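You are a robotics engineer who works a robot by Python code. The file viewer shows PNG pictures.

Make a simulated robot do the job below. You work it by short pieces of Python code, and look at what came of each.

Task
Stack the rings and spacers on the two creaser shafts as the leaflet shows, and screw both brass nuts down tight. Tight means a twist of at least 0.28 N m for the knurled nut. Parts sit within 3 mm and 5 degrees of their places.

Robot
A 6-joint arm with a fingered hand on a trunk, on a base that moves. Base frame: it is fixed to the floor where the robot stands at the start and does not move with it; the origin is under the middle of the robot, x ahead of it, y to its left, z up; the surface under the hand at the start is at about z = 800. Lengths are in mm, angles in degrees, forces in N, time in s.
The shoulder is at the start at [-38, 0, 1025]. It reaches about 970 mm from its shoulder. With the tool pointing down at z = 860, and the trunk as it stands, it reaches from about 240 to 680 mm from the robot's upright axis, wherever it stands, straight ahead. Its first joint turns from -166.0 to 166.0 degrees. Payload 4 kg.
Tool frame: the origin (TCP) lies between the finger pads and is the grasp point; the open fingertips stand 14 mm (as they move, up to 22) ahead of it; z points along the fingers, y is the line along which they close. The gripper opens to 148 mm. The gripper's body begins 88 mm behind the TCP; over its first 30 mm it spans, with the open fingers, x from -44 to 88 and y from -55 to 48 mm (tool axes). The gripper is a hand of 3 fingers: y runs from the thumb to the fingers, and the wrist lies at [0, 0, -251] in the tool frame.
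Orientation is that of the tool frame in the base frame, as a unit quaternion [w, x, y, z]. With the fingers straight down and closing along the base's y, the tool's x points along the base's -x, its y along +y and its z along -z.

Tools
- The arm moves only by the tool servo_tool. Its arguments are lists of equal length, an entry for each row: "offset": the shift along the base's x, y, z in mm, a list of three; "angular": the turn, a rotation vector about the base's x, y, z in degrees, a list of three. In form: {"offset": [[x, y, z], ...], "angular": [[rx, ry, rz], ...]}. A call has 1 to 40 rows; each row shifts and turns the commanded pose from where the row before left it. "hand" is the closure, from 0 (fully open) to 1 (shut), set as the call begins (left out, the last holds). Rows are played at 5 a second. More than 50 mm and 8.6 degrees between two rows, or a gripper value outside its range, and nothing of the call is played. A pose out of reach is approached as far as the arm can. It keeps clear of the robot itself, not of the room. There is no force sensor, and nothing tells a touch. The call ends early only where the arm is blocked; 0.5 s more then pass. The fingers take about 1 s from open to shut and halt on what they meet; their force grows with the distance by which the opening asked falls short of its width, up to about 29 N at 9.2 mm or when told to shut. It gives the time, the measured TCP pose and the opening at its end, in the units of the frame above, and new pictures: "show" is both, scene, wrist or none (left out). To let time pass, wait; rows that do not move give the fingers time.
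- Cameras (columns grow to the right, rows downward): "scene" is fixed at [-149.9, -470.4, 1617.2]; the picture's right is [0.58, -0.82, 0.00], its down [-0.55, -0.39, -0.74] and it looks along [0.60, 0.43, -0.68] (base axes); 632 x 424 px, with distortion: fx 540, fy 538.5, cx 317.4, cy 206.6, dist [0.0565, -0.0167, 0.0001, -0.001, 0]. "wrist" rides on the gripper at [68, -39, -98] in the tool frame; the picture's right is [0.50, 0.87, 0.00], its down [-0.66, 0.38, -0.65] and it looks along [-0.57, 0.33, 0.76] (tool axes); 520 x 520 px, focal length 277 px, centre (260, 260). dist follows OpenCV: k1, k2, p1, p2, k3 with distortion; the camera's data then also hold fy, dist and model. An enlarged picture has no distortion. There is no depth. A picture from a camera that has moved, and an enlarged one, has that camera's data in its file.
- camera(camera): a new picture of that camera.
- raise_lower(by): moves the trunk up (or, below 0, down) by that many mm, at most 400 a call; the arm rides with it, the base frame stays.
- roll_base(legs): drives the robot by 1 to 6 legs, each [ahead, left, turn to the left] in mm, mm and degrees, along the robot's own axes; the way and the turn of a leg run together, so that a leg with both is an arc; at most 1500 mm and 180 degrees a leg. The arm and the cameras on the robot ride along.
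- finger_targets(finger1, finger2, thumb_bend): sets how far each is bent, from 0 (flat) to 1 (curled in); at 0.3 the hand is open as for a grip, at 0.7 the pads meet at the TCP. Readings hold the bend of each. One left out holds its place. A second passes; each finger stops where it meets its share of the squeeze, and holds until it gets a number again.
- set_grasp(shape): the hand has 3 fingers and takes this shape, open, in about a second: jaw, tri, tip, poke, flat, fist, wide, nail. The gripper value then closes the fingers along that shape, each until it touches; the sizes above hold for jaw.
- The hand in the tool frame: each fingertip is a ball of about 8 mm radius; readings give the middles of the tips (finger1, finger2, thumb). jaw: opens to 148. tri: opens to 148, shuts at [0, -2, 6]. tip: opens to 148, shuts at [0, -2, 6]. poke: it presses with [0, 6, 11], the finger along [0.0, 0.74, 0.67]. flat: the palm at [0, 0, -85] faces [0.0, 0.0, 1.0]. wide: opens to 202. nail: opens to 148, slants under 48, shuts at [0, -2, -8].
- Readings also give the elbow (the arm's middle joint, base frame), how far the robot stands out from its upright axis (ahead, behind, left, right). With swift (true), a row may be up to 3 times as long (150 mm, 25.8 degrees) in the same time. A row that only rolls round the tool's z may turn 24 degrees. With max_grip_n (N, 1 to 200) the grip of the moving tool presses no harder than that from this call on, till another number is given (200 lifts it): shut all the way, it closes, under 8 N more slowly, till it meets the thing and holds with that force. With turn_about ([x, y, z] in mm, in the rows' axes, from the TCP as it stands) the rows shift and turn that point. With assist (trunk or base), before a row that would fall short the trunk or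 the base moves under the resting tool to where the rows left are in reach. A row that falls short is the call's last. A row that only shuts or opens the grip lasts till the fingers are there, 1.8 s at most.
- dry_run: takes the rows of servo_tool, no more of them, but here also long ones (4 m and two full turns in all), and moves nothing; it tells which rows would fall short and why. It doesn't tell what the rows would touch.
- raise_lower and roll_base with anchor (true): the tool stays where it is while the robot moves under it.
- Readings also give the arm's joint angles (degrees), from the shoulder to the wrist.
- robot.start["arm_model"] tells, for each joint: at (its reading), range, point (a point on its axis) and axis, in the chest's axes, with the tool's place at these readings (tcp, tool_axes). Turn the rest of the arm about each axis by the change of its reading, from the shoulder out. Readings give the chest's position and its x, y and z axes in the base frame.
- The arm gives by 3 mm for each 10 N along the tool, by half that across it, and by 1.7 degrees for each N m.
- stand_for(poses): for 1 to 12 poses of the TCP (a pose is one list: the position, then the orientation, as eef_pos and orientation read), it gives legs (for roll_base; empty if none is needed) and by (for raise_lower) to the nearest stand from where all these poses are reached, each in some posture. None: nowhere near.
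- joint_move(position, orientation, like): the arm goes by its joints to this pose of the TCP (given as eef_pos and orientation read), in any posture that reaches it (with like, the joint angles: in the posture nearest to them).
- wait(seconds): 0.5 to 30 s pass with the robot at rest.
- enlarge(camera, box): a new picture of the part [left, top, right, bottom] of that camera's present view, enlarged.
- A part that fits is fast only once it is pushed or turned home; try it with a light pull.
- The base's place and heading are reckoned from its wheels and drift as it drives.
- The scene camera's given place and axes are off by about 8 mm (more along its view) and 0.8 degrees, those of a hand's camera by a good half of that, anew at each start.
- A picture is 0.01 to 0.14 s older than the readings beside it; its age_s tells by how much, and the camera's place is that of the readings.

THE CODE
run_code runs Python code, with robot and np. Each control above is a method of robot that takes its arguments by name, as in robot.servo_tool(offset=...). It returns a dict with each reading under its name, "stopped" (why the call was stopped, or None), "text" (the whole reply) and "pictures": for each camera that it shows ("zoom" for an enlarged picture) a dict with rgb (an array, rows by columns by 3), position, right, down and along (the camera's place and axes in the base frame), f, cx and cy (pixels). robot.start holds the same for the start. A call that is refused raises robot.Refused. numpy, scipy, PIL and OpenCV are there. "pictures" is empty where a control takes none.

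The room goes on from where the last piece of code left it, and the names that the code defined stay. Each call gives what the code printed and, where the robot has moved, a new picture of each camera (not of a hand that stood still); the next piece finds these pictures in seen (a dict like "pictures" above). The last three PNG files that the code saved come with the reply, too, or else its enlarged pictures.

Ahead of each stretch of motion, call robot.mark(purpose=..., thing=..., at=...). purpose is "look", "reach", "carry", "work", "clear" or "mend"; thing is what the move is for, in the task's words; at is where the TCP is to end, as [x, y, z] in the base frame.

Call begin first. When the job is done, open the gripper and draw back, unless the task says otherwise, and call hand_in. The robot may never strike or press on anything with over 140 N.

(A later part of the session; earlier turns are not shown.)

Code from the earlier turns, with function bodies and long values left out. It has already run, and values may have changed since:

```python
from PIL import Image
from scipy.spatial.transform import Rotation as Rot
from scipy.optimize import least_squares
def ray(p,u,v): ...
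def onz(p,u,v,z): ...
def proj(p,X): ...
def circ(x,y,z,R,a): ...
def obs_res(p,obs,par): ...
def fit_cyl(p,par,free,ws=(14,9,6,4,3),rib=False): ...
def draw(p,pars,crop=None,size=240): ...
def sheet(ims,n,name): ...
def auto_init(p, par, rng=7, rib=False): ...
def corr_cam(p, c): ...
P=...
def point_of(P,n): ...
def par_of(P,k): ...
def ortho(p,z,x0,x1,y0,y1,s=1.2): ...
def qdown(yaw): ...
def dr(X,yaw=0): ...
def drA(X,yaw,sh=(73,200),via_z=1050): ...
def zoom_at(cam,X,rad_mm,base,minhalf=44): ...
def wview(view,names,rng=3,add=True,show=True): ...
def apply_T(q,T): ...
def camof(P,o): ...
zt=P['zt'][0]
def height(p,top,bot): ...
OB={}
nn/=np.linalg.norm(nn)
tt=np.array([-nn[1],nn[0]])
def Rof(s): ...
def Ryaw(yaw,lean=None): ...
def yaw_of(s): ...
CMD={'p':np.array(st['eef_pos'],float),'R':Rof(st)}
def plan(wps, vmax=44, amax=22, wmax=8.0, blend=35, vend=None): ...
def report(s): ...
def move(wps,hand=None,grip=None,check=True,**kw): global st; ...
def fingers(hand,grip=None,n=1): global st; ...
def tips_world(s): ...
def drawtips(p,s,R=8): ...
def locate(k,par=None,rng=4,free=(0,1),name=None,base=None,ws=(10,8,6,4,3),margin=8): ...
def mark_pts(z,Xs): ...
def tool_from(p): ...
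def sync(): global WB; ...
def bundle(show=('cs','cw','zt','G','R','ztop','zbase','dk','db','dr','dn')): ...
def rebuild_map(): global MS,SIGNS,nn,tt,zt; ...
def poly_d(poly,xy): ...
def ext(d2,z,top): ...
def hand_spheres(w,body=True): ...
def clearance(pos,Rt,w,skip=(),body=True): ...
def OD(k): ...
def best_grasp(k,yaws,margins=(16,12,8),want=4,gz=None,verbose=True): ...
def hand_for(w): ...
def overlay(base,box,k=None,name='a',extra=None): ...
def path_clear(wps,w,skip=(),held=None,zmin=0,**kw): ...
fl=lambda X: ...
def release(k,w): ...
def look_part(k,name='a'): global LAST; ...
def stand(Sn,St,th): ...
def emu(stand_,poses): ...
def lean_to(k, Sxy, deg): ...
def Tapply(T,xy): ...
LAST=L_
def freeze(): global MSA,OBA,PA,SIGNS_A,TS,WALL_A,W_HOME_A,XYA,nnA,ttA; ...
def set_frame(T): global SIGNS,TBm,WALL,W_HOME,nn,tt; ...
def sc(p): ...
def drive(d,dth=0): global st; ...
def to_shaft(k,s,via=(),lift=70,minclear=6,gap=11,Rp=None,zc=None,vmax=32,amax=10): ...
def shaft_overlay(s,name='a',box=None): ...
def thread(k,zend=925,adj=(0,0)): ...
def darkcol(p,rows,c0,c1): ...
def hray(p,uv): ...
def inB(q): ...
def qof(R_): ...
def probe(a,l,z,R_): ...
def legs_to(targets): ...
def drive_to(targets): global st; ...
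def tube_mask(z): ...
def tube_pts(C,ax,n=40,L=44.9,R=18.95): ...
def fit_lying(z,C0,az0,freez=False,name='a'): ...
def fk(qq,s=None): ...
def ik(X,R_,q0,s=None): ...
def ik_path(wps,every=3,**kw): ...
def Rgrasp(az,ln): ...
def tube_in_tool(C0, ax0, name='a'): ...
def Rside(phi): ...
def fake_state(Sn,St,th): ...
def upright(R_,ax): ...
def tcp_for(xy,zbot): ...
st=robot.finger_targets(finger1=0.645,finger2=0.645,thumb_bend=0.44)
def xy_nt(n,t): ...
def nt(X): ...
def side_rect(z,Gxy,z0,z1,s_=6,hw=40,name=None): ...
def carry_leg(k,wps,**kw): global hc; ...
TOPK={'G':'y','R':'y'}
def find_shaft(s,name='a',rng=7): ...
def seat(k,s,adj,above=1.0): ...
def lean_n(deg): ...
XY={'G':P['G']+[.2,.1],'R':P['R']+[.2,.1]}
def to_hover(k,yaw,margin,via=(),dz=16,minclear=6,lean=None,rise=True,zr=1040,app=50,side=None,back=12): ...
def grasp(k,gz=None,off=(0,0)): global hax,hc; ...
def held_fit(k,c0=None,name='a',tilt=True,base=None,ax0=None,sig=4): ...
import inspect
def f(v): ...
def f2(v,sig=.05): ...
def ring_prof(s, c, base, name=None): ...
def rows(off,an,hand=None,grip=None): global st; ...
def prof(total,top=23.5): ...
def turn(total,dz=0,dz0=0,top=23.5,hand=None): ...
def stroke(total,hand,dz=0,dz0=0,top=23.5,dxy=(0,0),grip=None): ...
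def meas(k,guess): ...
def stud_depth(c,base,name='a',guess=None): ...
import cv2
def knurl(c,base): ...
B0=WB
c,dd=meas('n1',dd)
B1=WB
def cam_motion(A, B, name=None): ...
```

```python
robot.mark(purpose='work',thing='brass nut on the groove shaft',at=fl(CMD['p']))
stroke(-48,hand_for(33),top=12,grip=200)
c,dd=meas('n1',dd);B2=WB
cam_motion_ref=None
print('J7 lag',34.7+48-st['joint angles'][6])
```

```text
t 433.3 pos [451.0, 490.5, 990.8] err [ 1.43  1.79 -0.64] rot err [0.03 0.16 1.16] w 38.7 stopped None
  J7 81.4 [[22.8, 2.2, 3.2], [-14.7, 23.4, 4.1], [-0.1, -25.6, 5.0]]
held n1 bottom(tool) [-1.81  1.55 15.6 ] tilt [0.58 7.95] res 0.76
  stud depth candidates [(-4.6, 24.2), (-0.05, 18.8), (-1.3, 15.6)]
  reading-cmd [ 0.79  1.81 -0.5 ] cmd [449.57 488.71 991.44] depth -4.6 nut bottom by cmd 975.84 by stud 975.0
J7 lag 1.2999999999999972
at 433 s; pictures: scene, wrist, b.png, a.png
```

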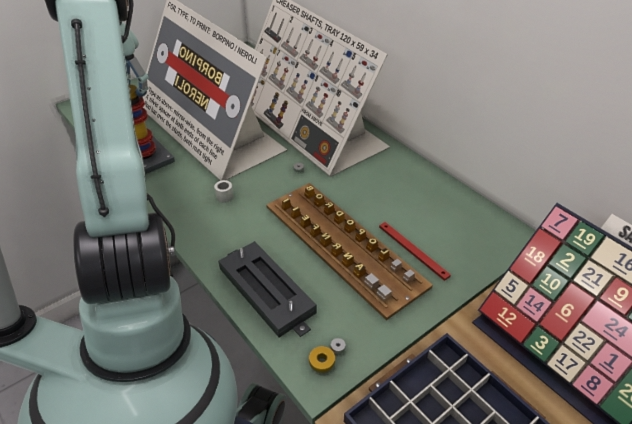

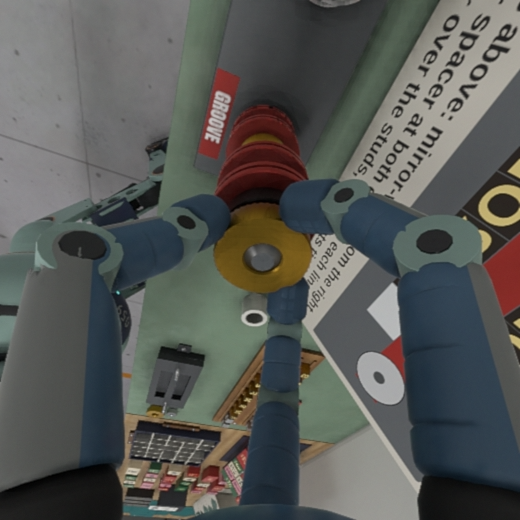

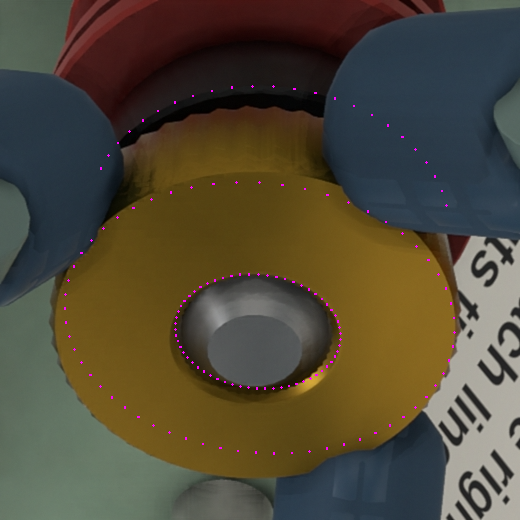

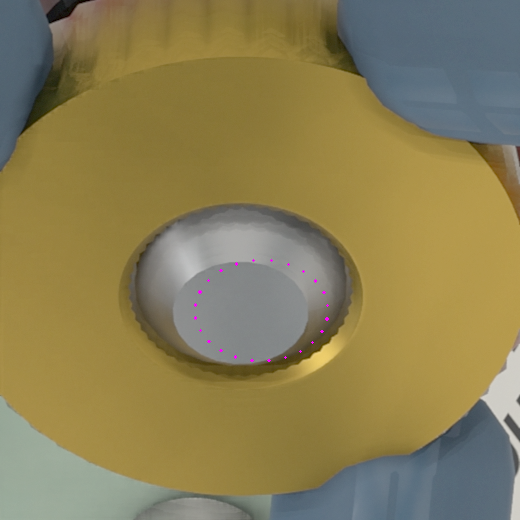

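```python
robot.mark(purpose='clear',thing='brass nut on the groove shaft',at=fl(np.r_[CMD['p'][:2],1035]))
fingers(hand_for(58));print(st['joint angles'])
hc=np.array([0,0,14.5]);c,dd=meas('n1',-1.8);B3=WB
cam_motion(B2,B3)
for yaw in range(-140,41,8):
    print(yaw,[ (round(float(c_[0]),1),c_[1]) for c_ in [clearance(np.r_[P['n2'],zt+16],Ryaw(yaw),44+m,skip=('n2','n1')) for m in (0,14)]])
```

```text
t 434.6 pos [450.3, 489.1, 991.6] err [0.73 0.39 0.16] rot err [ 0.1   0.06 -0.08] w 59.5 stopped None
[[31.1, 19.6, 6.8], [-31.8, 18.6, 5.9], [0.7, -38.4, 6.5]] [0.54, 0.54, 0.53]
[-37.5, 18.3, 0.0, 85.8, -7.0, 67.5, 82.5]
held n1 bottom(tool) [-0.24 -1.   13.51] tilt [0.05 0.13] res 0.16
  stud depth candidates [(-1.65, 77.5), (-3.35, 35.9), (-4.45, 22.2)]
  reading-cmd [ 1.48 -0.17  0.39] cmd [449.57 488.71 991.44] depth -1.65 nut bottom by cmd 977.93 by stud 977.95
hand moved [ 0.3  -3.02  0.88] turned [ 0.01 -0.   -1.2 ] sd [0.01 0.01 0.01] n [127   0   5] res 0.08 -> torque ~ 0.71 N m
-140 [(-4.6, 'm2'), (-7.0, 'm2')]
-132 [(-1.3, 'm2'), (-3.0, 'm2')]
-124 [(2.5, 'm2'), (2.2, 'm2')]
-116 [(6.6, 'm2'), (7.3, 'm2')]
-108 [(10.8, 'm2'), (12.3, 'm2')]
-100 [(15.0, 'm2'), (16.8, 'tab')]
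-92 [(11.1, 'm2'), (12.7, 'm2')]
-84 [(6.9, 'm2'), (7.7, 'm2')]
-76 [(2.8, 'm2'), (2.5, 'm2')]
-68 [(-1.1, 'm2'), (-2.6, 'm2')]
-60 [(-4.4, 'm2'), (-7.0, 'm2')]
-52 [(-6.6, 'm2'), (-7.0, 'm2')]
-44 [(-7.0, 'm2'), (-7.0, 'm2')]
-36 [(-7.0, 'm2'), (-7.0, 'm2')]
-28 [(-6.7, 'm2'), (-7.0, 'm2')]
-20 [(-4.6, 'm2'), (-7.0, 'm2')]
-12 [(-1.3, 'm2'), (-3.0, 'm2')]
-4 [(2.5, 'm2'), (2.2, 'm2')]
4 [(6.6, 'm2'), (7.3, 'm2')]
12 [(10.8, 'm2'), (12.3, 'm2')]
20 [(15.0, 'm2'), (16.8, 'tab')]
28 [(11.1, 'm2'), (12.7, 'm2')]
36 [(6.9, 'm2'), (7.7, 'm2')]
at 435 s; pictures: scene, wrist, b.png, a.png
```

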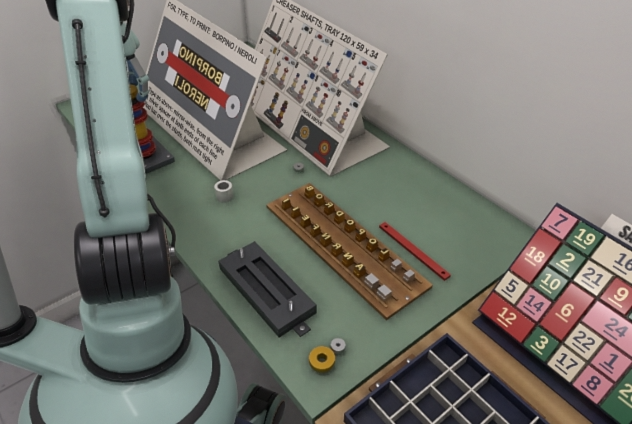

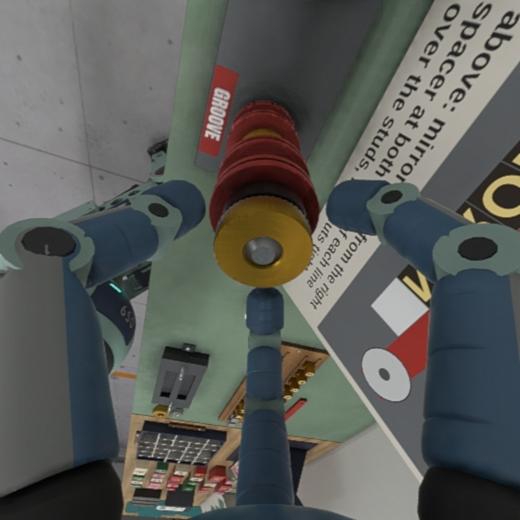

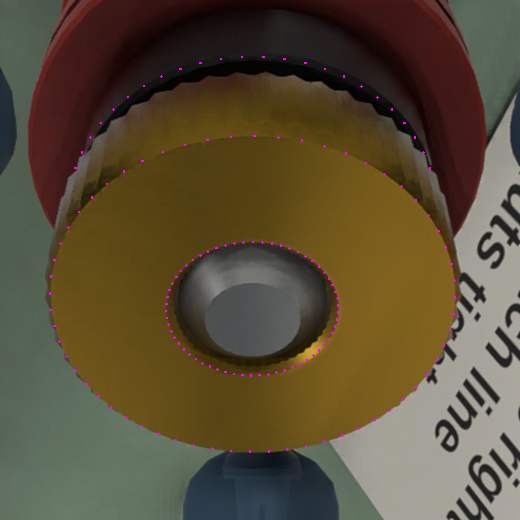

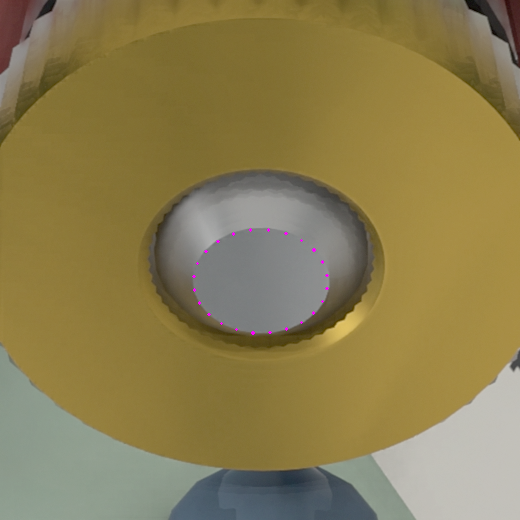

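```python
exec(inspect.getsource(locate).replace("rib=k[0]=='s'","rib=k[0] in 'sn'"))
exec(inspect.getsource(look_part).replace("rib=k[0]=='s'","rib=k[0] in 'sn'"))
P['n2']=np.array([276.,-186.3]);TOPK['G']='n'
print(CMD['R'].apply([-1,0,0]),nt(P['n2']))
L=to_hover('n2',17,59-OD('n2'),via=[np.r_[xy_nt(340,380),1000],np.r_[xy_nt(425,140),945],np.r_[xy_nt(378,-55),905]],dz=14,zr=1030,app=40)
print(st['joint angles'])
```

```text
[-0.41 -0.91  0.  ] [ 297.01 -113.91]
path clearance (np.float64(10.1), 'G', array([ 448.,  474., 1022.])) 21 rows
Traceback (most recent call last):
  File "code140", line 5, in <module>
    L=to_hover('n2',17,59-OD('n2'),via=[np.r_[xy_nt(340,380),1000],np.r_[xy_nt(425,140),945],np.r_[xy_nt(378,-55),905]],dz=14,zr=1030,app=40)
  File "code100", line 18, in to_hover
    move(wps,hand=hand_for(w) if abs(w-st['gripper_width'])>3 else None,amax=16)
    ~~~~^^^^^^^^^^^^^^^^^^^^^^^^^^^^^^^^^^^^^^^^^^^^^^^^^^^^^^^^^^^^^^^^^^^^^^^^
  File "code21", line 44, in move
    if 'every row' not in t: raise RuntimeError(t)
                             ^^^^^^^^^^^^^^^^^^^^^
RuntimeError: would fall short: row 20, 21 (row 20: joint 6 at its end (1 is at the shoulder); short by 21.0 mm and 3.0 degrees; another posture of the arm reaches the last pose; with assist the robot looks for a place from which the rows are in reach)
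fingertips at the last pose, as now bent (base frame): [[240.0, -178.0, 841.0], [302.0, -159.0, 841.0], [287.0, -223.0, 842.0]]
at 435 s; pictures: scene, wrist
```

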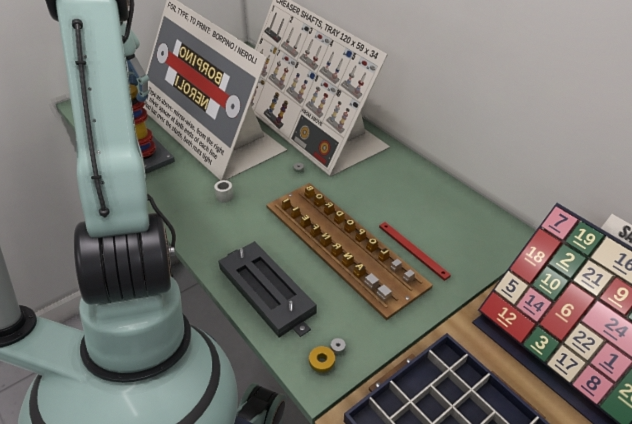

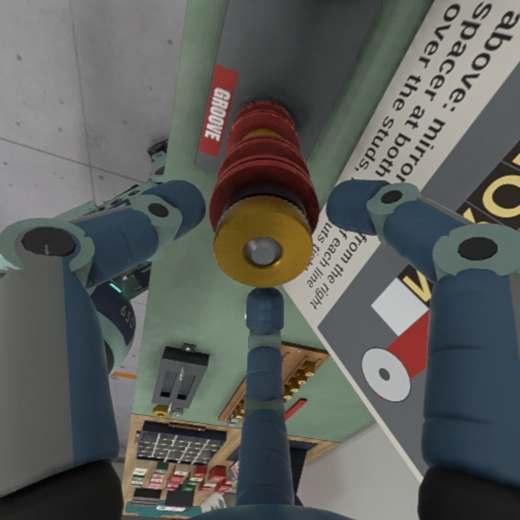

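```python
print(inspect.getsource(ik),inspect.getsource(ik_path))
def try_path(k,yaw,via,zr=1030,app=40,dz=14,back=12,gz=16):
    h=P['d'+k[0]][0];zh=zt+h+14+dz;Rg=Ryaw(yaw);cur_=CMD['p'];wps=[[np.r_[cur_[:2],zr],None,26]]+[[np.array(v,float),None,100] for v in via]
    last=wps[-1][0];D=np.linalg.norm(last[:2]-P[k]);u=(last[:2]-P[k])/D
    wps+=[[np.r_[P[k]+u*min(back,.15*D),zh+app],None,55],[np.r_[P[k],zh],None]]
    L=np.cumsum([np.linalg.norm(b[0]-a) for a,b in zip([cur_]+[w_[0] for w_ in wps],wps)]);L0=L[0]*0.9
    for w_,l in zip(wps,L):
        a=np.clip((l-L0)/(L[-2]-30-L0),0,1);w_[1]=Rot.from_rotvec((Rg*CMD['R'].inv()).as_rotvec()*a)*CMD['R']
    off,an,pp,RR=plan([tuple(w_) for w_ in wps],amax=16)
    off+=[[0,0,zt+gz-zh],[0,0,70]];an+=[[0,0,0]]*2
    print(yaw,len(off),robot.dry_run(offset=off,angular=an)['text'].split('\n')[0])
VIA=[np.r_[xy_nt(340,380),1000],np.r_[xy_nt(425,140),945],np.r_[xy_nt(378,-55),905]]
for yaw in (12,8,4,0,-100,-92): try_path('n2',yaw,VIA)
```

```text
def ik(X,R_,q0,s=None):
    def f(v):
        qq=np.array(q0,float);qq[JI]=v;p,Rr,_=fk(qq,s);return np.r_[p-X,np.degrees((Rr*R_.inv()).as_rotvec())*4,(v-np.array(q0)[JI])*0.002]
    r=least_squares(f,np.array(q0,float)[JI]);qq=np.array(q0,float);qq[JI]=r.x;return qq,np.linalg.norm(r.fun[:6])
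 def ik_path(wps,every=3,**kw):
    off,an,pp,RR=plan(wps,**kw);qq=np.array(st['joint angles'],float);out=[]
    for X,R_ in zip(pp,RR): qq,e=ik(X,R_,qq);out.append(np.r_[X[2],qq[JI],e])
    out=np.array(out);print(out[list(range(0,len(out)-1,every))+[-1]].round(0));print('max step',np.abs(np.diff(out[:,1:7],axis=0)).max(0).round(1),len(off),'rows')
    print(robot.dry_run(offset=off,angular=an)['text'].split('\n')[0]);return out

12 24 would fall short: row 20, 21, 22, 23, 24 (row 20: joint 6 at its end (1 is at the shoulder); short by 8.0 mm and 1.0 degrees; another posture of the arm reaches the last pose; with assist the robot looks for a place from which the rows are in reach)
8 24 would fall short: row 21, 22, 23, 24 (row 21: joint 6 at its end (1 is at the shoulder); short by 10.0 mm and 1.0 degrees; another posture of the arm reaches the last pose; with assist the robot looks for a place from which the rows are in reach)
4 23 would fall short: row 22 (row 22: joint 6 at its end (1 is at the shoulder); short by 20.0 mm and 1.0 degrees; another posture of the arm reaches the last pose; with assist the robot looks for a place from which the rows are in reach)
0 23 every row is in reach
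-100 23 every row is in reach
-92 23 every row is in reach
at 435 s; pictures: scene, wrist
```

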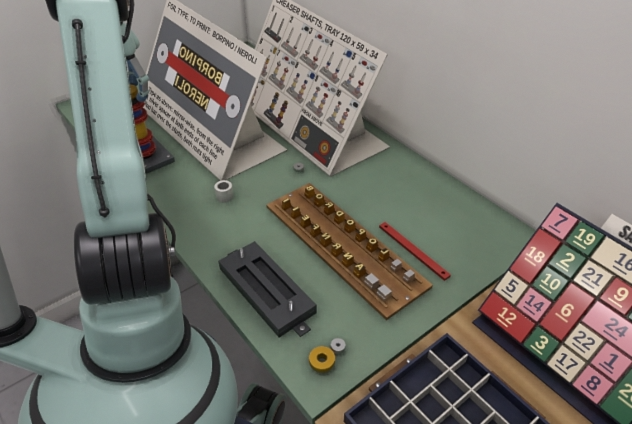

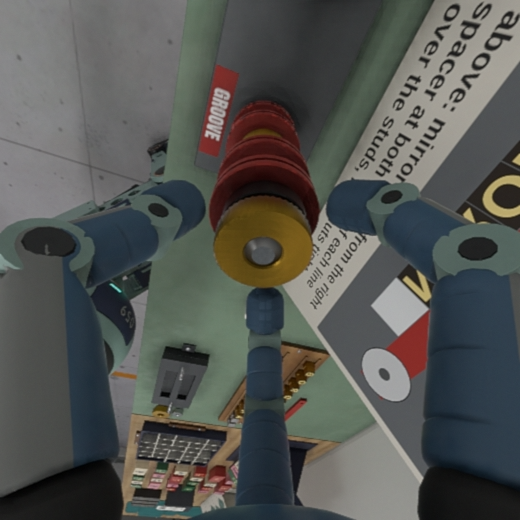

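```python
L=to_hover('n2',-94,59-OD('n2'),via=VIA,dz=14,zr=1030,app=40)
print(st['joint angles'])
```

```text
path clearance (np.float64(9.4), 'G', array([ 448.,  467., 1021.])) 20 rows
t 439.3 pos [277.0, -187.3, 847.4] err [ 1.   -1.    0.01] rot err [ 0.16 -0.01 -0.3 ] w 59.3 stopped None
n2 seen [ 277.33 -186.96] vs map [ 1.33 -0.66] rel [  0.79  -1.3  -44.02] 0.41 | free z rel [  0.9   -1.51 -44.46] 0.2 reading-cmd [0.54 0.65 0.02]
[80.5, 7.0, 0.0, 144.0, 22.3, 29.4, -77.1]
at 439 s; pictures: scene, wrist, a.png
```

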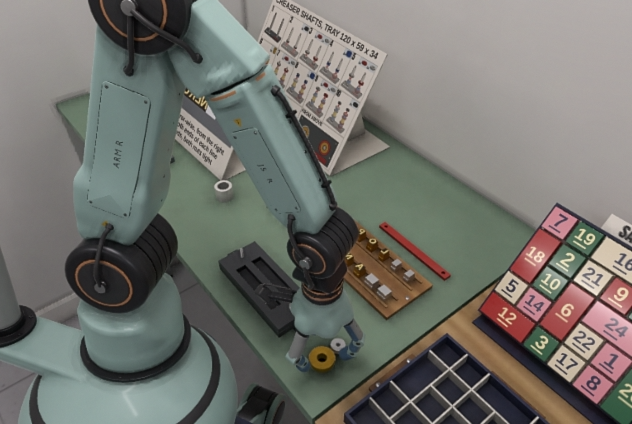

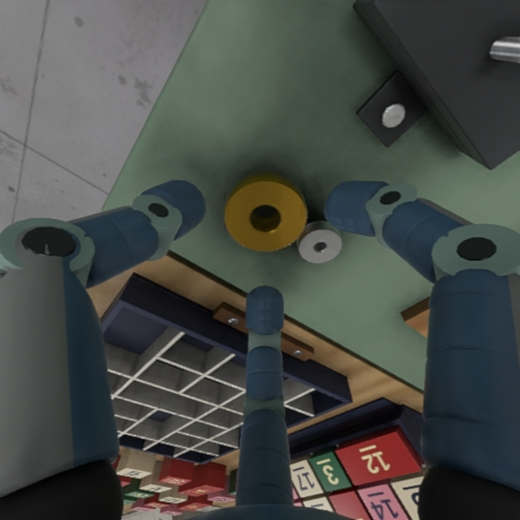

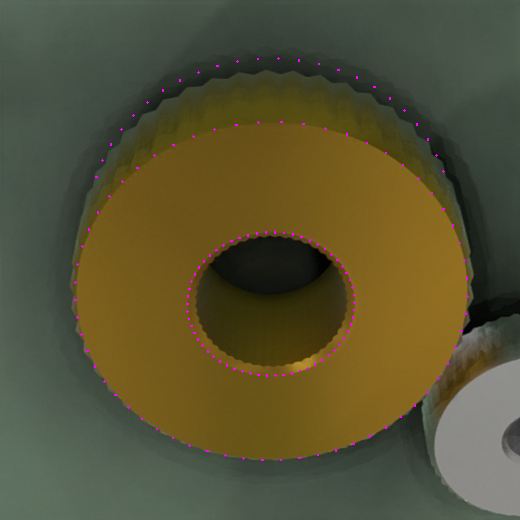

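```python
qq=corr_cam(WB,P['cw']);m=onz(qq,320,246,zt+9);print(m,MS['m2'],np.linalg.norm(m[:2]-LAST['xy']));MS['m2']=m[:2]
cl=[clearance(np.r_[LAST['xy'],zt+16],CMD['R'],w_,skip=('n2',)) for w_ in (42,59)];print(cl)
assert min(c_[0] for c_ in cl)>5
grasp('n2',gz=16.5)
```

```text
[ 316.74 -192.61  812.39] [ 315.93 -192.69] 39.81692242793306
[(np.float64(10.791630208068838), 'm2'), (np.float64(13.629872088706378), 'm2')]
grasp at [ 277.03 -187.55  819.57] a-b [-0.42 -0.85 -0.46]
t 440.6 pos [278.4, -188.1, 819.5] err [ 1.37 -0.55 -0.07] rot err [ 0.16 -0.01 -0.3 ] w 59.3 stopped None
t 441.7 pos [278.5, -188.2, 819.0] err [ 1.47 -0.65 -0.57] rot err [ 0.16 -0.01 -0.3 ] w 42.7 stopped None
[[21.4, 13.8, 3.9], [-23.0, 13.2, 4.8], [-0.1, -26.5, 5.3]] [0.61, 0.61, 0.59]
held n2 bottom(tool) [-0.01 -0.13 14.53] tilt [1.09 0.22] res 0.17
at 442 s; pictures: scene, wrist, b.png
```

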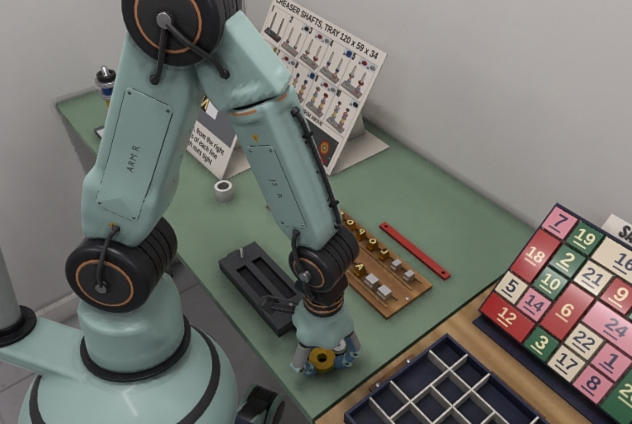

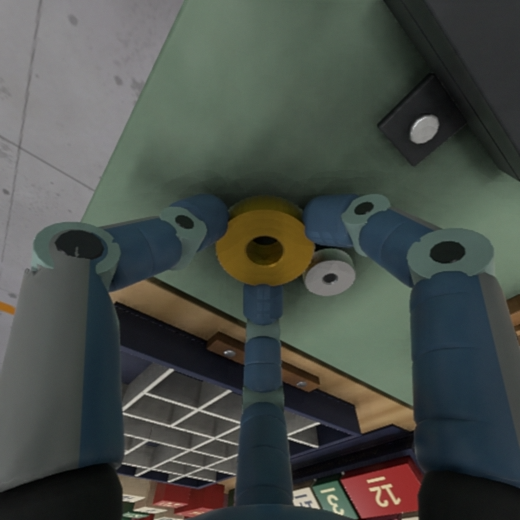

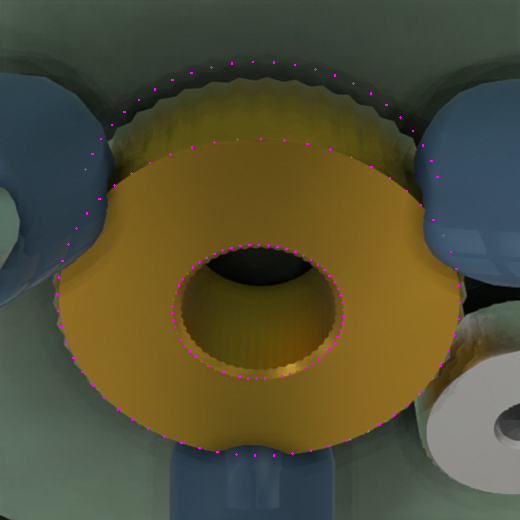

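```python
qq=np.array([-42,30,0,70,-7,70,-160.]);q_,e_=ik(np.r_[XY['R'],1005],Ryaw(136),qq);print(q_,e_)
yawR=136+(q_[6]+165.3);print('yawR',yawR)
Rp=Ryaw(yawR);o=Rp.apply(hc);xy=XY['R']-o[:2];zh=P['ztop'][0]+7-o[2];zc=1037
pts=[(np.r_[CMD['p'][:2],CMD['p'][2]+60],40),(np.r_[xy_nt(385,-40),905],80),(np.r_[xy_nt(420,150),945],100),(np.r_[xy_nt(340,380),1005],100),(np.r_[xy_nt(305,500),zc],45),(np.r_[xy,zc+1],14),(np.r_[xy,zh],0)]
Ls=np.cumsum([np.linalg.norm(b[0]-a) for a,b in zip([CMD['p']]+[p_[0] for p_ in pts],pts)])
wps=[(p_[0],Ryaw(-94+(yawR+94)*np.clip((l-Ls[0])/(Ls[-2]-Ls[0]),0,1)),p_[1]) for p_,l in zip(pts,Ls)]
kw=dict(vmax=32,amax=10,wmax=7.8)
assert path_clear(wps,st['gripper_width'],held=(hc[2],22),zmin=CMD['p'][2]+30,**kw)>6
out=ik_path(wps,**kw)
robot.mark(purpose='carry',thing='brass nut to the rib shaft',at=fl(np.r_[xy,1005]))
move(wps,**kw);assert st['gripper_width']>25
t,Rt=sync();hc_now,ax,e=held_fit('n2',hc,base=WB,name='b');print('slip',hc_now-hc,st['joint angles'],st["joints allow a turn about the tool's z of"])
xy,d=find_shaft('R')
```

```text
[ -41.88   40.44    0.     45.55   -7.21   85.95 -165.32] 0.00013198208036265403
yawR 135.97948838252225
path clearance (np.float64(25.1), 'G', array([ 439.,  453., 1037.])) 35 rows
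[[ 830.   80.   10.  145.   25.   26.  -80.    0.]
 [ 886.   76.    0.  141.   18.   37.  -75.    0.]
 [ 907.   59.   -3.  137.   14.   41.  -77.    0.]
 [ 924.   44.   -8.  136.   11.   44.  -82.    0.]
 [ 944.   26.  -10.  133.    6.   48.  -84.    0.]
 [ 964.    9.  -12.  129.    2.   52.  -88.    0.]
 [ 986.   -8.  -11.  124.   -2.   56.  -92.    0.]
 [1005.  -21.   -6.  116.   -4.   60. -101.    0.]
 [1029.  -32.    1.  103.   -6.   66. -112.    0.]
 [1037.  -37.   13.   87.   -7.   72. -129.    0.]
 [1038.  -41.   27.   63.   -7.   81. -151.    0.]
 [1025.  -42.   41.   42.   -7.   90. -166.    0.]
 [1017.  -42.   41.   43.   -7.   88. -165.    0.]]
max step [ 6.1  6.2 10.7  3.3  5.5  7.5] 35 rows
every row is in reach
t 449.1 pos [479.3, 608.9, 1015.8] err [ 0.64 -0.03 -1.31] rot err [ 0.06 -0.15 -0.28] w 41.7 stopped None
held n2 bottom(tool) [ 0.14 -0.18 15.16] tilt [0.05 0.2 ] res 0.29
slip [ 0.15 -0.05  0.63] [-42.0, 40.1, 0.0, 44.4, -7.4, 87.3, -165.1] [330.0, 0.0]
shaft [478.4  609.84] rel to part [-1.5   0.18] res 0.42 reading-cmd [ 0.94  0.68 -0.15]
at 449 s; pictures: scene, wrist, b.png, a.png
```

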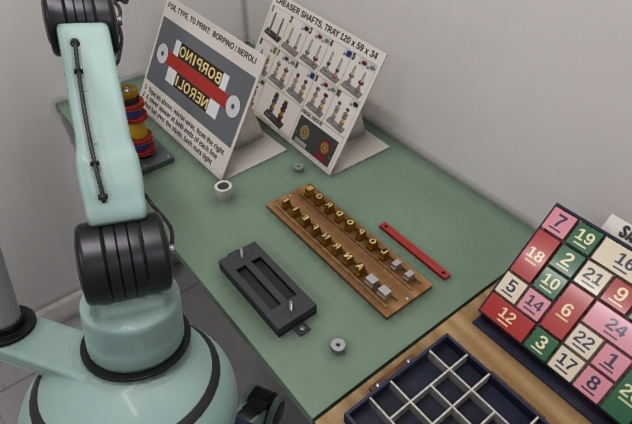

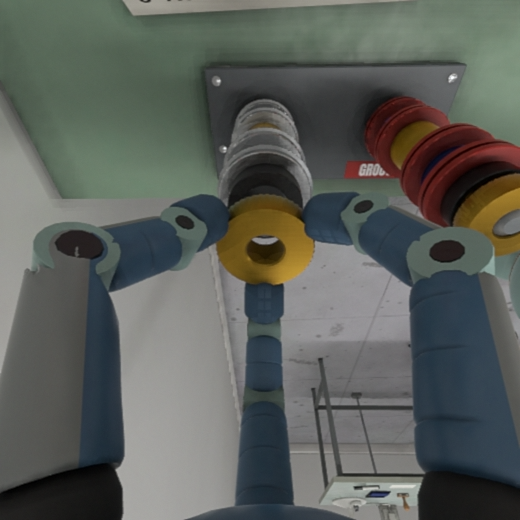

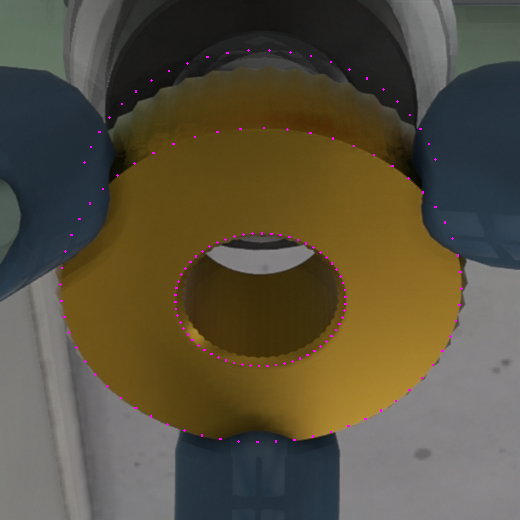

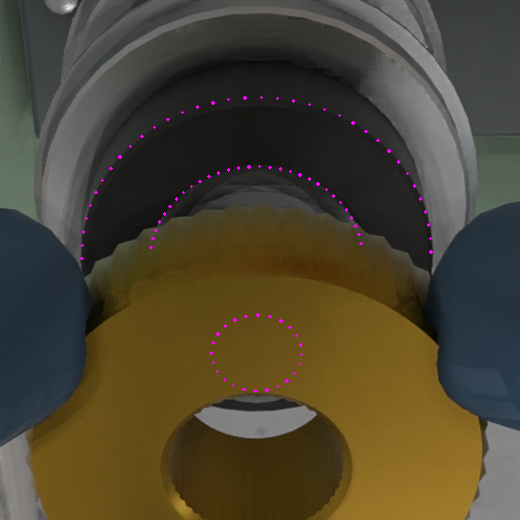

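```python
hc=hc_now
tg=np.r_[CMD['p'][:2]+[-1.2,.2],990.8+hc[2]+.3]
robot.mark(purpose='carry',thing='brass nut onto the rib shaft',at=fl(tg))
move([(np.r_[tg[:2],CMD['p'][2]-4],CMD['R'],2),(tg,CMD['R'])],vmax=8,amax=3)
c,dd=meas('n2',11)
```

```text
t 450.4 pos [478.3, 609.6, 1005.5] err [ 0.84  0.47 -0.76] rot err [ 0.06 -0.15 -0.28] w 41.7 stopped None
held n2 bottom(tool) [ 0.12 -0.16 15.17] tilt [-0.01  0.19] res 0.24
  stud depth candidates [(10.55, 53.1), (9.8, 38.7), (8.3, 31.2)]
  reading-cmd [ 1.08 -0.17 -0.35] cmd [ 477.46  609.13 1006.26] depth 10.55 nut bottom by cmd 991.09 by stud 990.15
at 450 s; pictures: scene, wrist, b.png, a.png
```

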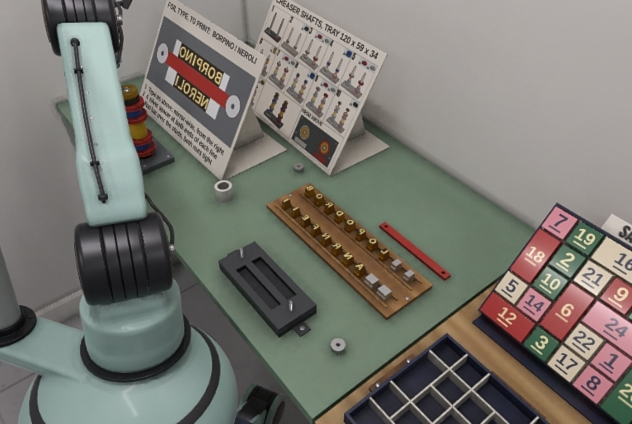

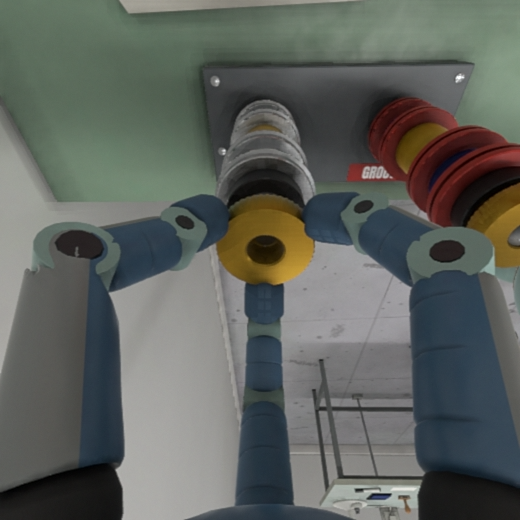

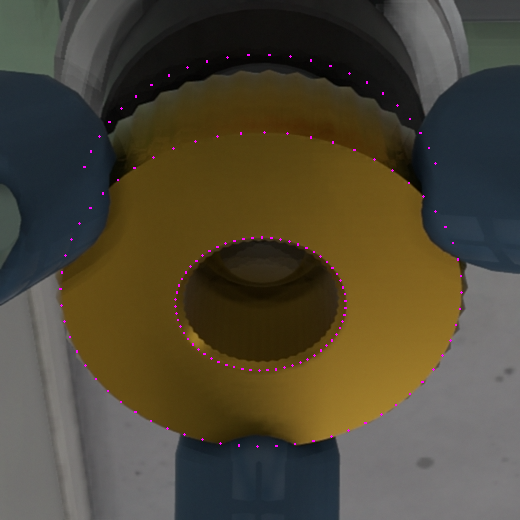

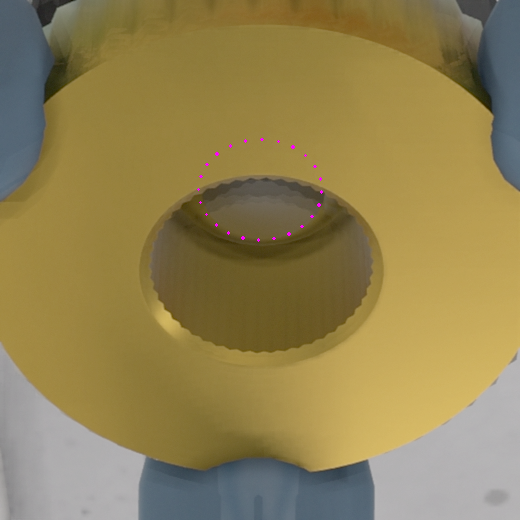

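```python
robot.mark(purpose='work',thing='brass nut on the rib shaft',at=fl(CMD['p']-[0,0,4.3]))
turn(-330,dz=-1.83,dz0=-2.5)
c,dd=meas('n2',6.3)
```

```text
t 454.1 pos [477.4, 607.9, 999.9] err [-0.06 -1.23 -2.03] rot err [0.14 0.21 0.01] w 41.5 stopped None
  J7 164.7 [[23.2, 12.9, 5.1], [-22.4, 13.9, 5.3], [-0.2, -25.3, 4.0]]
held n2 bottom(tool) [ 0.01 -0.26 15.34] tilt [0.  0.4] res 0.22
  stud depth candidates [(5.7, 120.1), (3.5, 33.5), (8.9, 5.7)]
  reading-cmd [ 1.12 -1.23  0.12] cmd [ 477.46  609.13 1001.93] depth 5.7 nut bottom by cmd 986.59 by stud 985.3
at 454 s; pictures: scene, wrist, b.png, a.png
```

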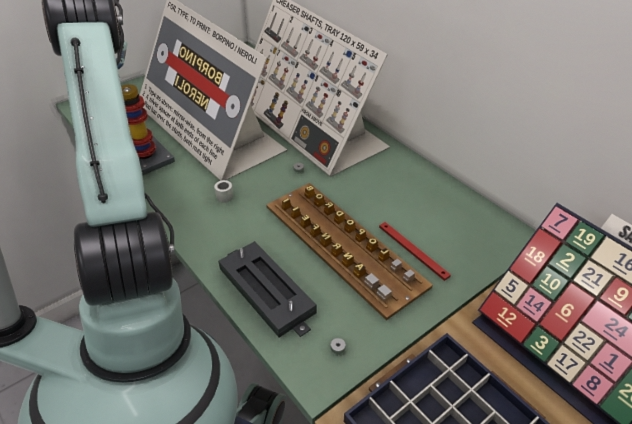

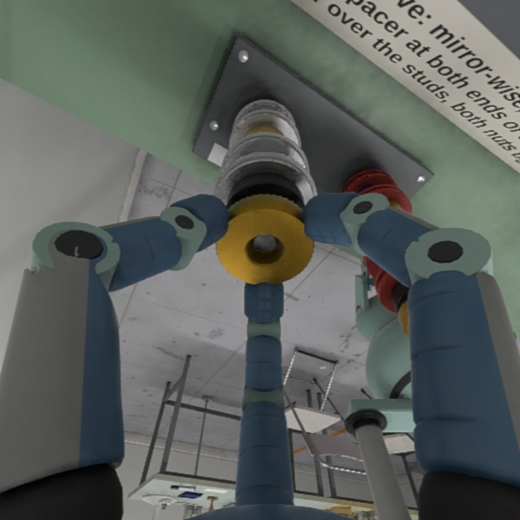

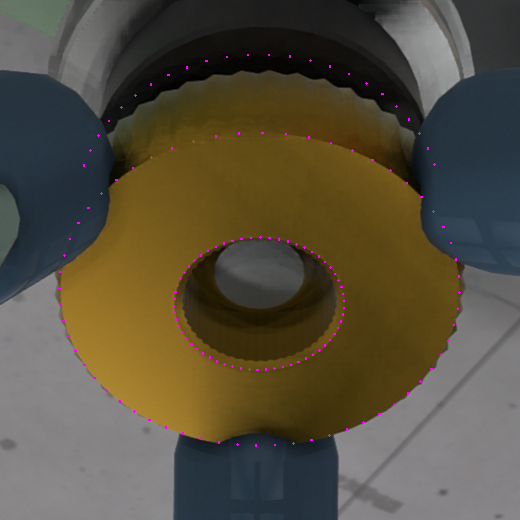

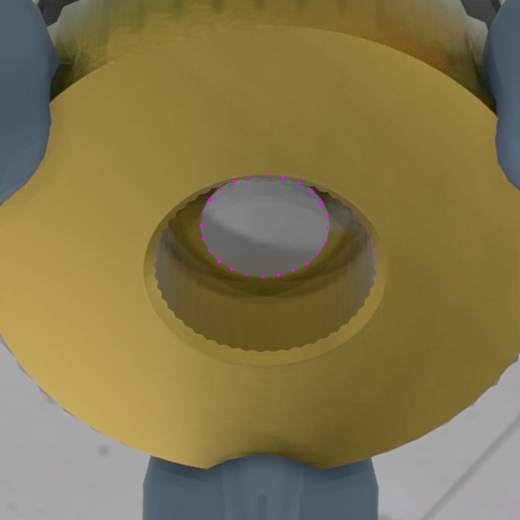

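```python
hc=np.array([-.15,0,15.2])
robot.mark(purpose='work',thing='brass nut on the rib shaft',at=fl(CMD['p']-[0,0,6]))
for i in range(3):
    stroke(330,hand_for(53),dz=-.4 if i==0 else 0)
    c,d1=meas('n2',dd);assert abs(d1-dd)<.6
    ev=CMD['R'].apply(c-hc);print('  offset',ev)
    stroke(-330,hand_for(35),dz=-1.83+np.clip(.4*ev[2],-.5,.5),dxy=np.clip(.4*ev[:2],-.6,.6))
    c,dd=meas('n2',d1-1.85);assert 1.4<d1-dd<2.3
```

```text
t 458.5 pos [478.1, 608.5, 1002.1] err [ 0.64 -0.63  0.57] rot err [0.04 0.11 0.08] w 53.7 stopped None
  J7 -165.2 [[30.2, 16.2, 5.6], [-30.4, 18.1, 6.5], [0.1, -35.0, 5.3]]
held n2 bottom(tool) [-0.46  0.03 16.2 ] tilt [0.06 0.1 ] res 0.22
  stud depth candidates [(5.7, 142.7), (3.45, 31.7), (7.65, 3.9)]
  reading-cmd [ 0.2  -1.11  0.3 ] cmd [ 477.46  609.13 1001.53] depth 5.7 nut bottom by cmd 985.33 by stud 985.3
  offset [-0.24  0.19 -1.  ]
t 462.9 pos [478.8, 608.2, 998.7] err [ 1.43 -1.   -0.6 ] rot err [ 0.1  -0.13 -0.23] w 40.6 stopped None
  J7 165.1 [[23.6, 13.1, 5.2], [-23.3, 12.6, 4.4], [0.0, -26.3, 5.3]]
held n2 bottom(tool) [-0.05  0.03 15.29] tilt [-0.11  0.35] res 0.32
  stud depth candidates [(3.95, 141.1), (5.2, 51.1), (1.7, 27.7)]
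  reading-cmd [ 0.94 -0.17  0.98] cmd [477.37 609.2  999.3 ] depth 3.95 nut bottom by cmd 984.01 by stud 983.55
t 467.4 pos [478.9, 608.1, 997.3] err [ 1.53 -1.1  -2.  ] rot err [ 0.11 -0.04  0.33] w 53.0 stopped None
  J7 -165.4 [[29.8, 17.8, 6.0], [-30.3, 16.5, 6.1], [-0.3, -33.7, 5.9]]
held n2 bottom(tool) [-0.74 -0.36 15.59] tilt [0.03 0.12] res 0.24
  stud depth candidates [(4.0, 148.3), (5.35, 53.7), (1.75, 29.2)]
  reading-cmd [ 1.55 -0.2  -0.06] cmd [477.37 609.2  999.3 ] depth 4.0 nut bottom by cmd 983.71 by stud 983.6
  offset [-0.18  0.67 -0.39]
t 472.3 pos [478.9, 608.7, 996.6] err [ 1.6  -0.77 -0.71] rot err [ 0.24  0.09 -0.23] w 40.7 stopped None
  J7 165.0 [[22.6, 12.4, 5.6], [-23.6, 12.4, 4.8], [-0.3, -26.0, 5.2]]
held n2 bottom(tool) [-0.82 -0.03 14.41] tilt [-0.01  0.45] res 0.29
  stud depth candidates [(2.0, 119.9), (0.05, 28.6), (4.6, 23.6)]
  reading-cmd [ 2.76 -0.9  -0.78] cmd [477.3  609.47 997.31] depth 2.0 nut bottom by cmd 982.9 by stud 981.6
t 477.2 pos [478.1, 608.9, 999.0] err [ 0.8  -0.57  1.69] rot err [ 0.15  0.06 -0.14] w 54.8 stopped None
  J7 -165.0 [[30.6, 18.2, 6.0], [-29.8, 17.2, 5.6], [-0.1, -34.0, 5.3]]
held n2 bottom(tool) [-0.6   0.03 16.68] tilt [0.11 0.17] res 0.23
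  stud depth candidates [(2.05, 129.2), (-0.05, 29.7), (4.85, 24.9)]
  reading-cmd [ 1.88 -1.68  2.44] cmd [477.3  609.47 997.31] depth 2.05 nut bottom by cmd 980.64 by stud 981.65
  offset [-0.34  0.29 -1.48]
t 482.0 pos [477.9, 608.3, 995.5] err [ 0.74 -1.29  0.52] rot err [-0.01 -0.11 -0.34] w 40.9 stopped None
  J7 165.3 [[22.4, 12.9, 4.5], [-23.2, 13.0, 4.6], [0.3, -27.0, 5.0]]
held n2 bottom(tool) [-0.39 -0.47 15.51] tilt [-0.03  0.17] res 0.25
  stud depth candidates [(0.2, 90.5), (-1.75, 26.7), (3.05, 21.7)]
  reading-cmd [ 2.55 -1.44  1.03] cmd [477.16 609.59 994.98] depth 0.2 nut bottom by cmd 979.47 by stud 979.8
at 482 s; pictures: scene, wrist, b.png, a.png
```

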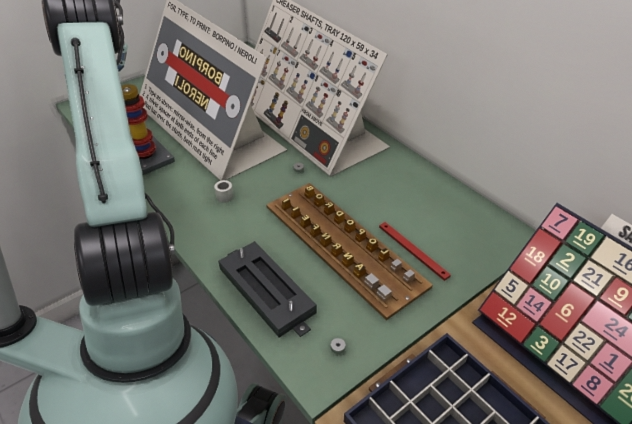

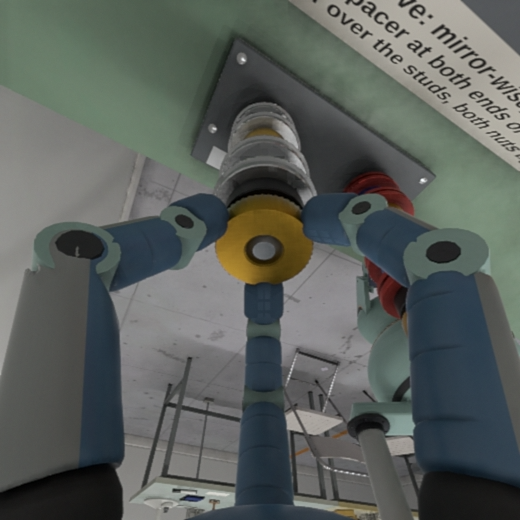

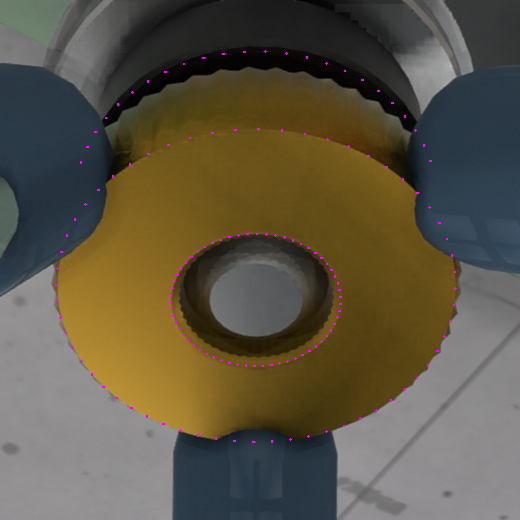

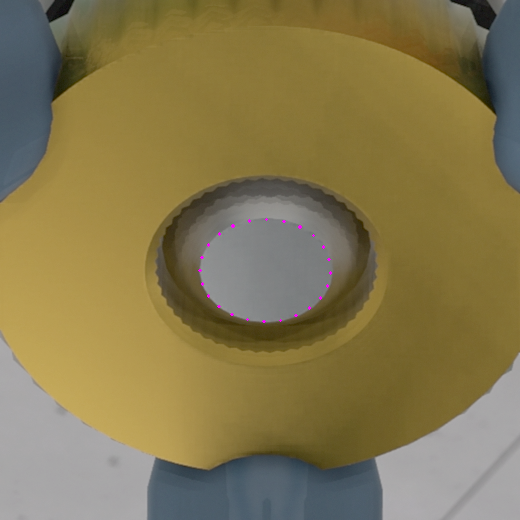

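```python
robot.mark(purpose='work',thing='brass nut on the rib shaft',at=fl(CMD['p']-[0,0,2]))
stroke(330,hand_for(53))
c,d1=meas('n2',dd)
ev=CMD['R'].apply(c-hc);print('  offset',ev)
stroke(-330,hand_for(35),dz=-1.83+np.clip(.3*ev[2],-.4,.4),dxy=np.clip(.4*ev[:2],-.6,.6),grip=15)
c,dd=meas('n2',d1-1.85)
```

```text
t 486.5 pos [477.3, 607.5, 994.8] err [ 0.14 -2.09 -0.18] rot err [-0.04 -0.11 -0.03] w 52.9 stopped None
  J7 -165.2 [[29.4, 17.3, 6.0], [-29.2, 17.8, 6.6], [-0.3, -34.5, 5.5]]
held n2 bottom(tool) [-0.67 -0.31 14.58] tilt [-0.    0.08] res 0.3
  stud depth candidates [(0.2, 103.5), (-1.65, 28.7), (3.05, 22.1)]
  reading-cmd [ 1.87 -1.12 -0.1 ] cmd [477.16 609.59 994.98] depth 0.2 nut bottom by cmd 980.41 by stud 979.8
  offset [-0.16  0.59  0.62]
t 491.0 pos [478.0, 607.9, 990.9] err [ 0.9  -1.92 -2.44] rot err [0.01 0.11 0.01] w 40.4 stopped None
  J7 164.9 [[24.0, 11.4, 5.4], [-22.1, 14.1, 4.8], [0.3, -27.2, 5.2]]
held n2 bottom(tool) [ 0.29 -0.39 14.01] tilt [-0.05  0.17] res 0.15
  stud depth candidates [(-1.6, 76.6), (-3.35, 33.9), (-4.4, 18.5)]
  reading-cmd [-0.3  -1.52 -0.11] cmd [477.1  609.82 993.34] depth -1.6 nut bottom by cmd 979.33 by stud 978.0
at 491 s; pictures: scene, wrist, b.png, a.png
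```

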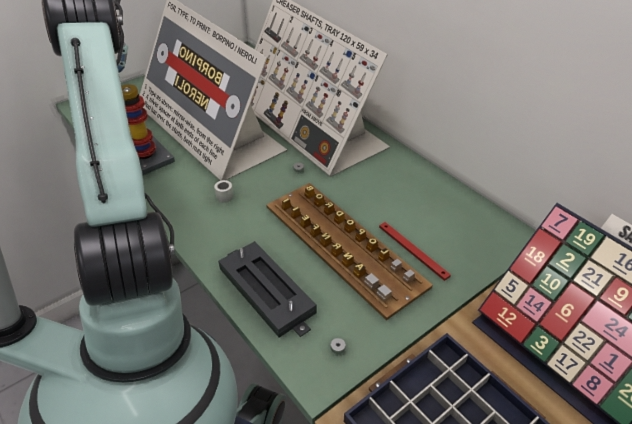

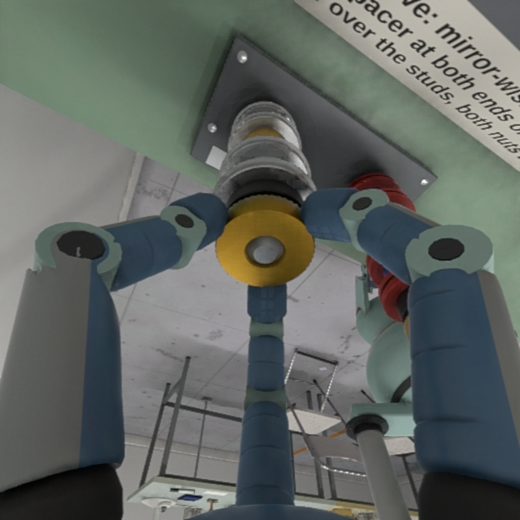

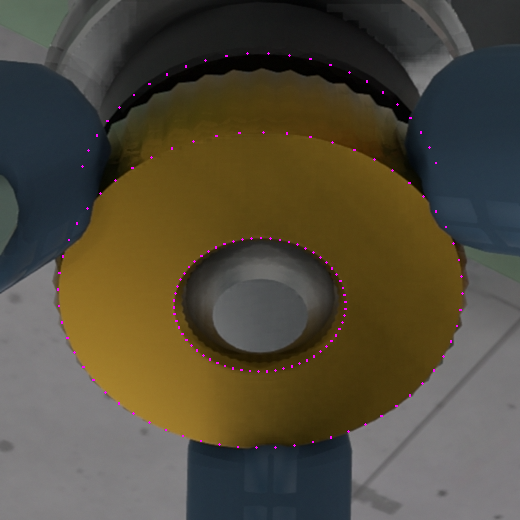

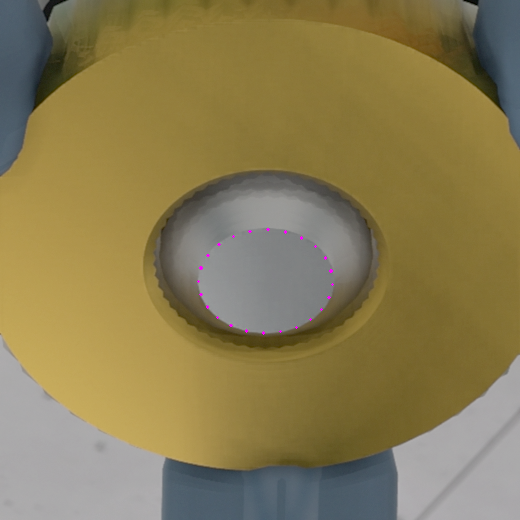

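```python
robot.mark(purpose='work',thing='brass nut on the rib shaft',at=fl(CMD['p']))
stroke(80,hand_for(53),dz=.4,grip=200)
c,d1=meas('n2',dd);J0=st['joint angles'][6]
stroke(-48,hand_for(33),top=12,grip=200)
sync();B4=WB
print('J7 lag',J0+48-st['joint angles'][6])
```

```text
t 493.2 pos [479.2, 608.3, 993.0] err [ 2.1  -1.52 -0.74] rot err [-0.03 -0.16 -0.06] w 54.7 stopped None
  J7 85.2 [[30.2, 16.6, 5.2], [-29.5, 18.0, 6.1], [0.0, -34.7, 6.6]]
held n2 bottom(tool) [ 0.32 -0.49 15.31] tilt [-0.21  0.08] res 0.18
  stud depth candidates [(-1.55, 80.4), (-3.4, 40.6), (-4.4, 24.2)]
  reading-cmd [ 1.63 -1.06 -0.26] cmd [477.1  609.82 993.74] depth -1.55 nut bottom by cmd 978.43 by stud 978.05
t 495.7 pos [477.6, 608.2, 992.5] err [ 0.5  -1.62 -1.24] rot err [0.11 0.02 0.91] w 40.7 stopped None
  J7 132.0 [[24.4, 8.2, 4.2], [-17.5, 17.0, 5.1], [0.2, -25.7, 4.9]]
J7 lag 1.1999999999999886
at 496 s; pictures: scene, wrist, b.png, a.png
```

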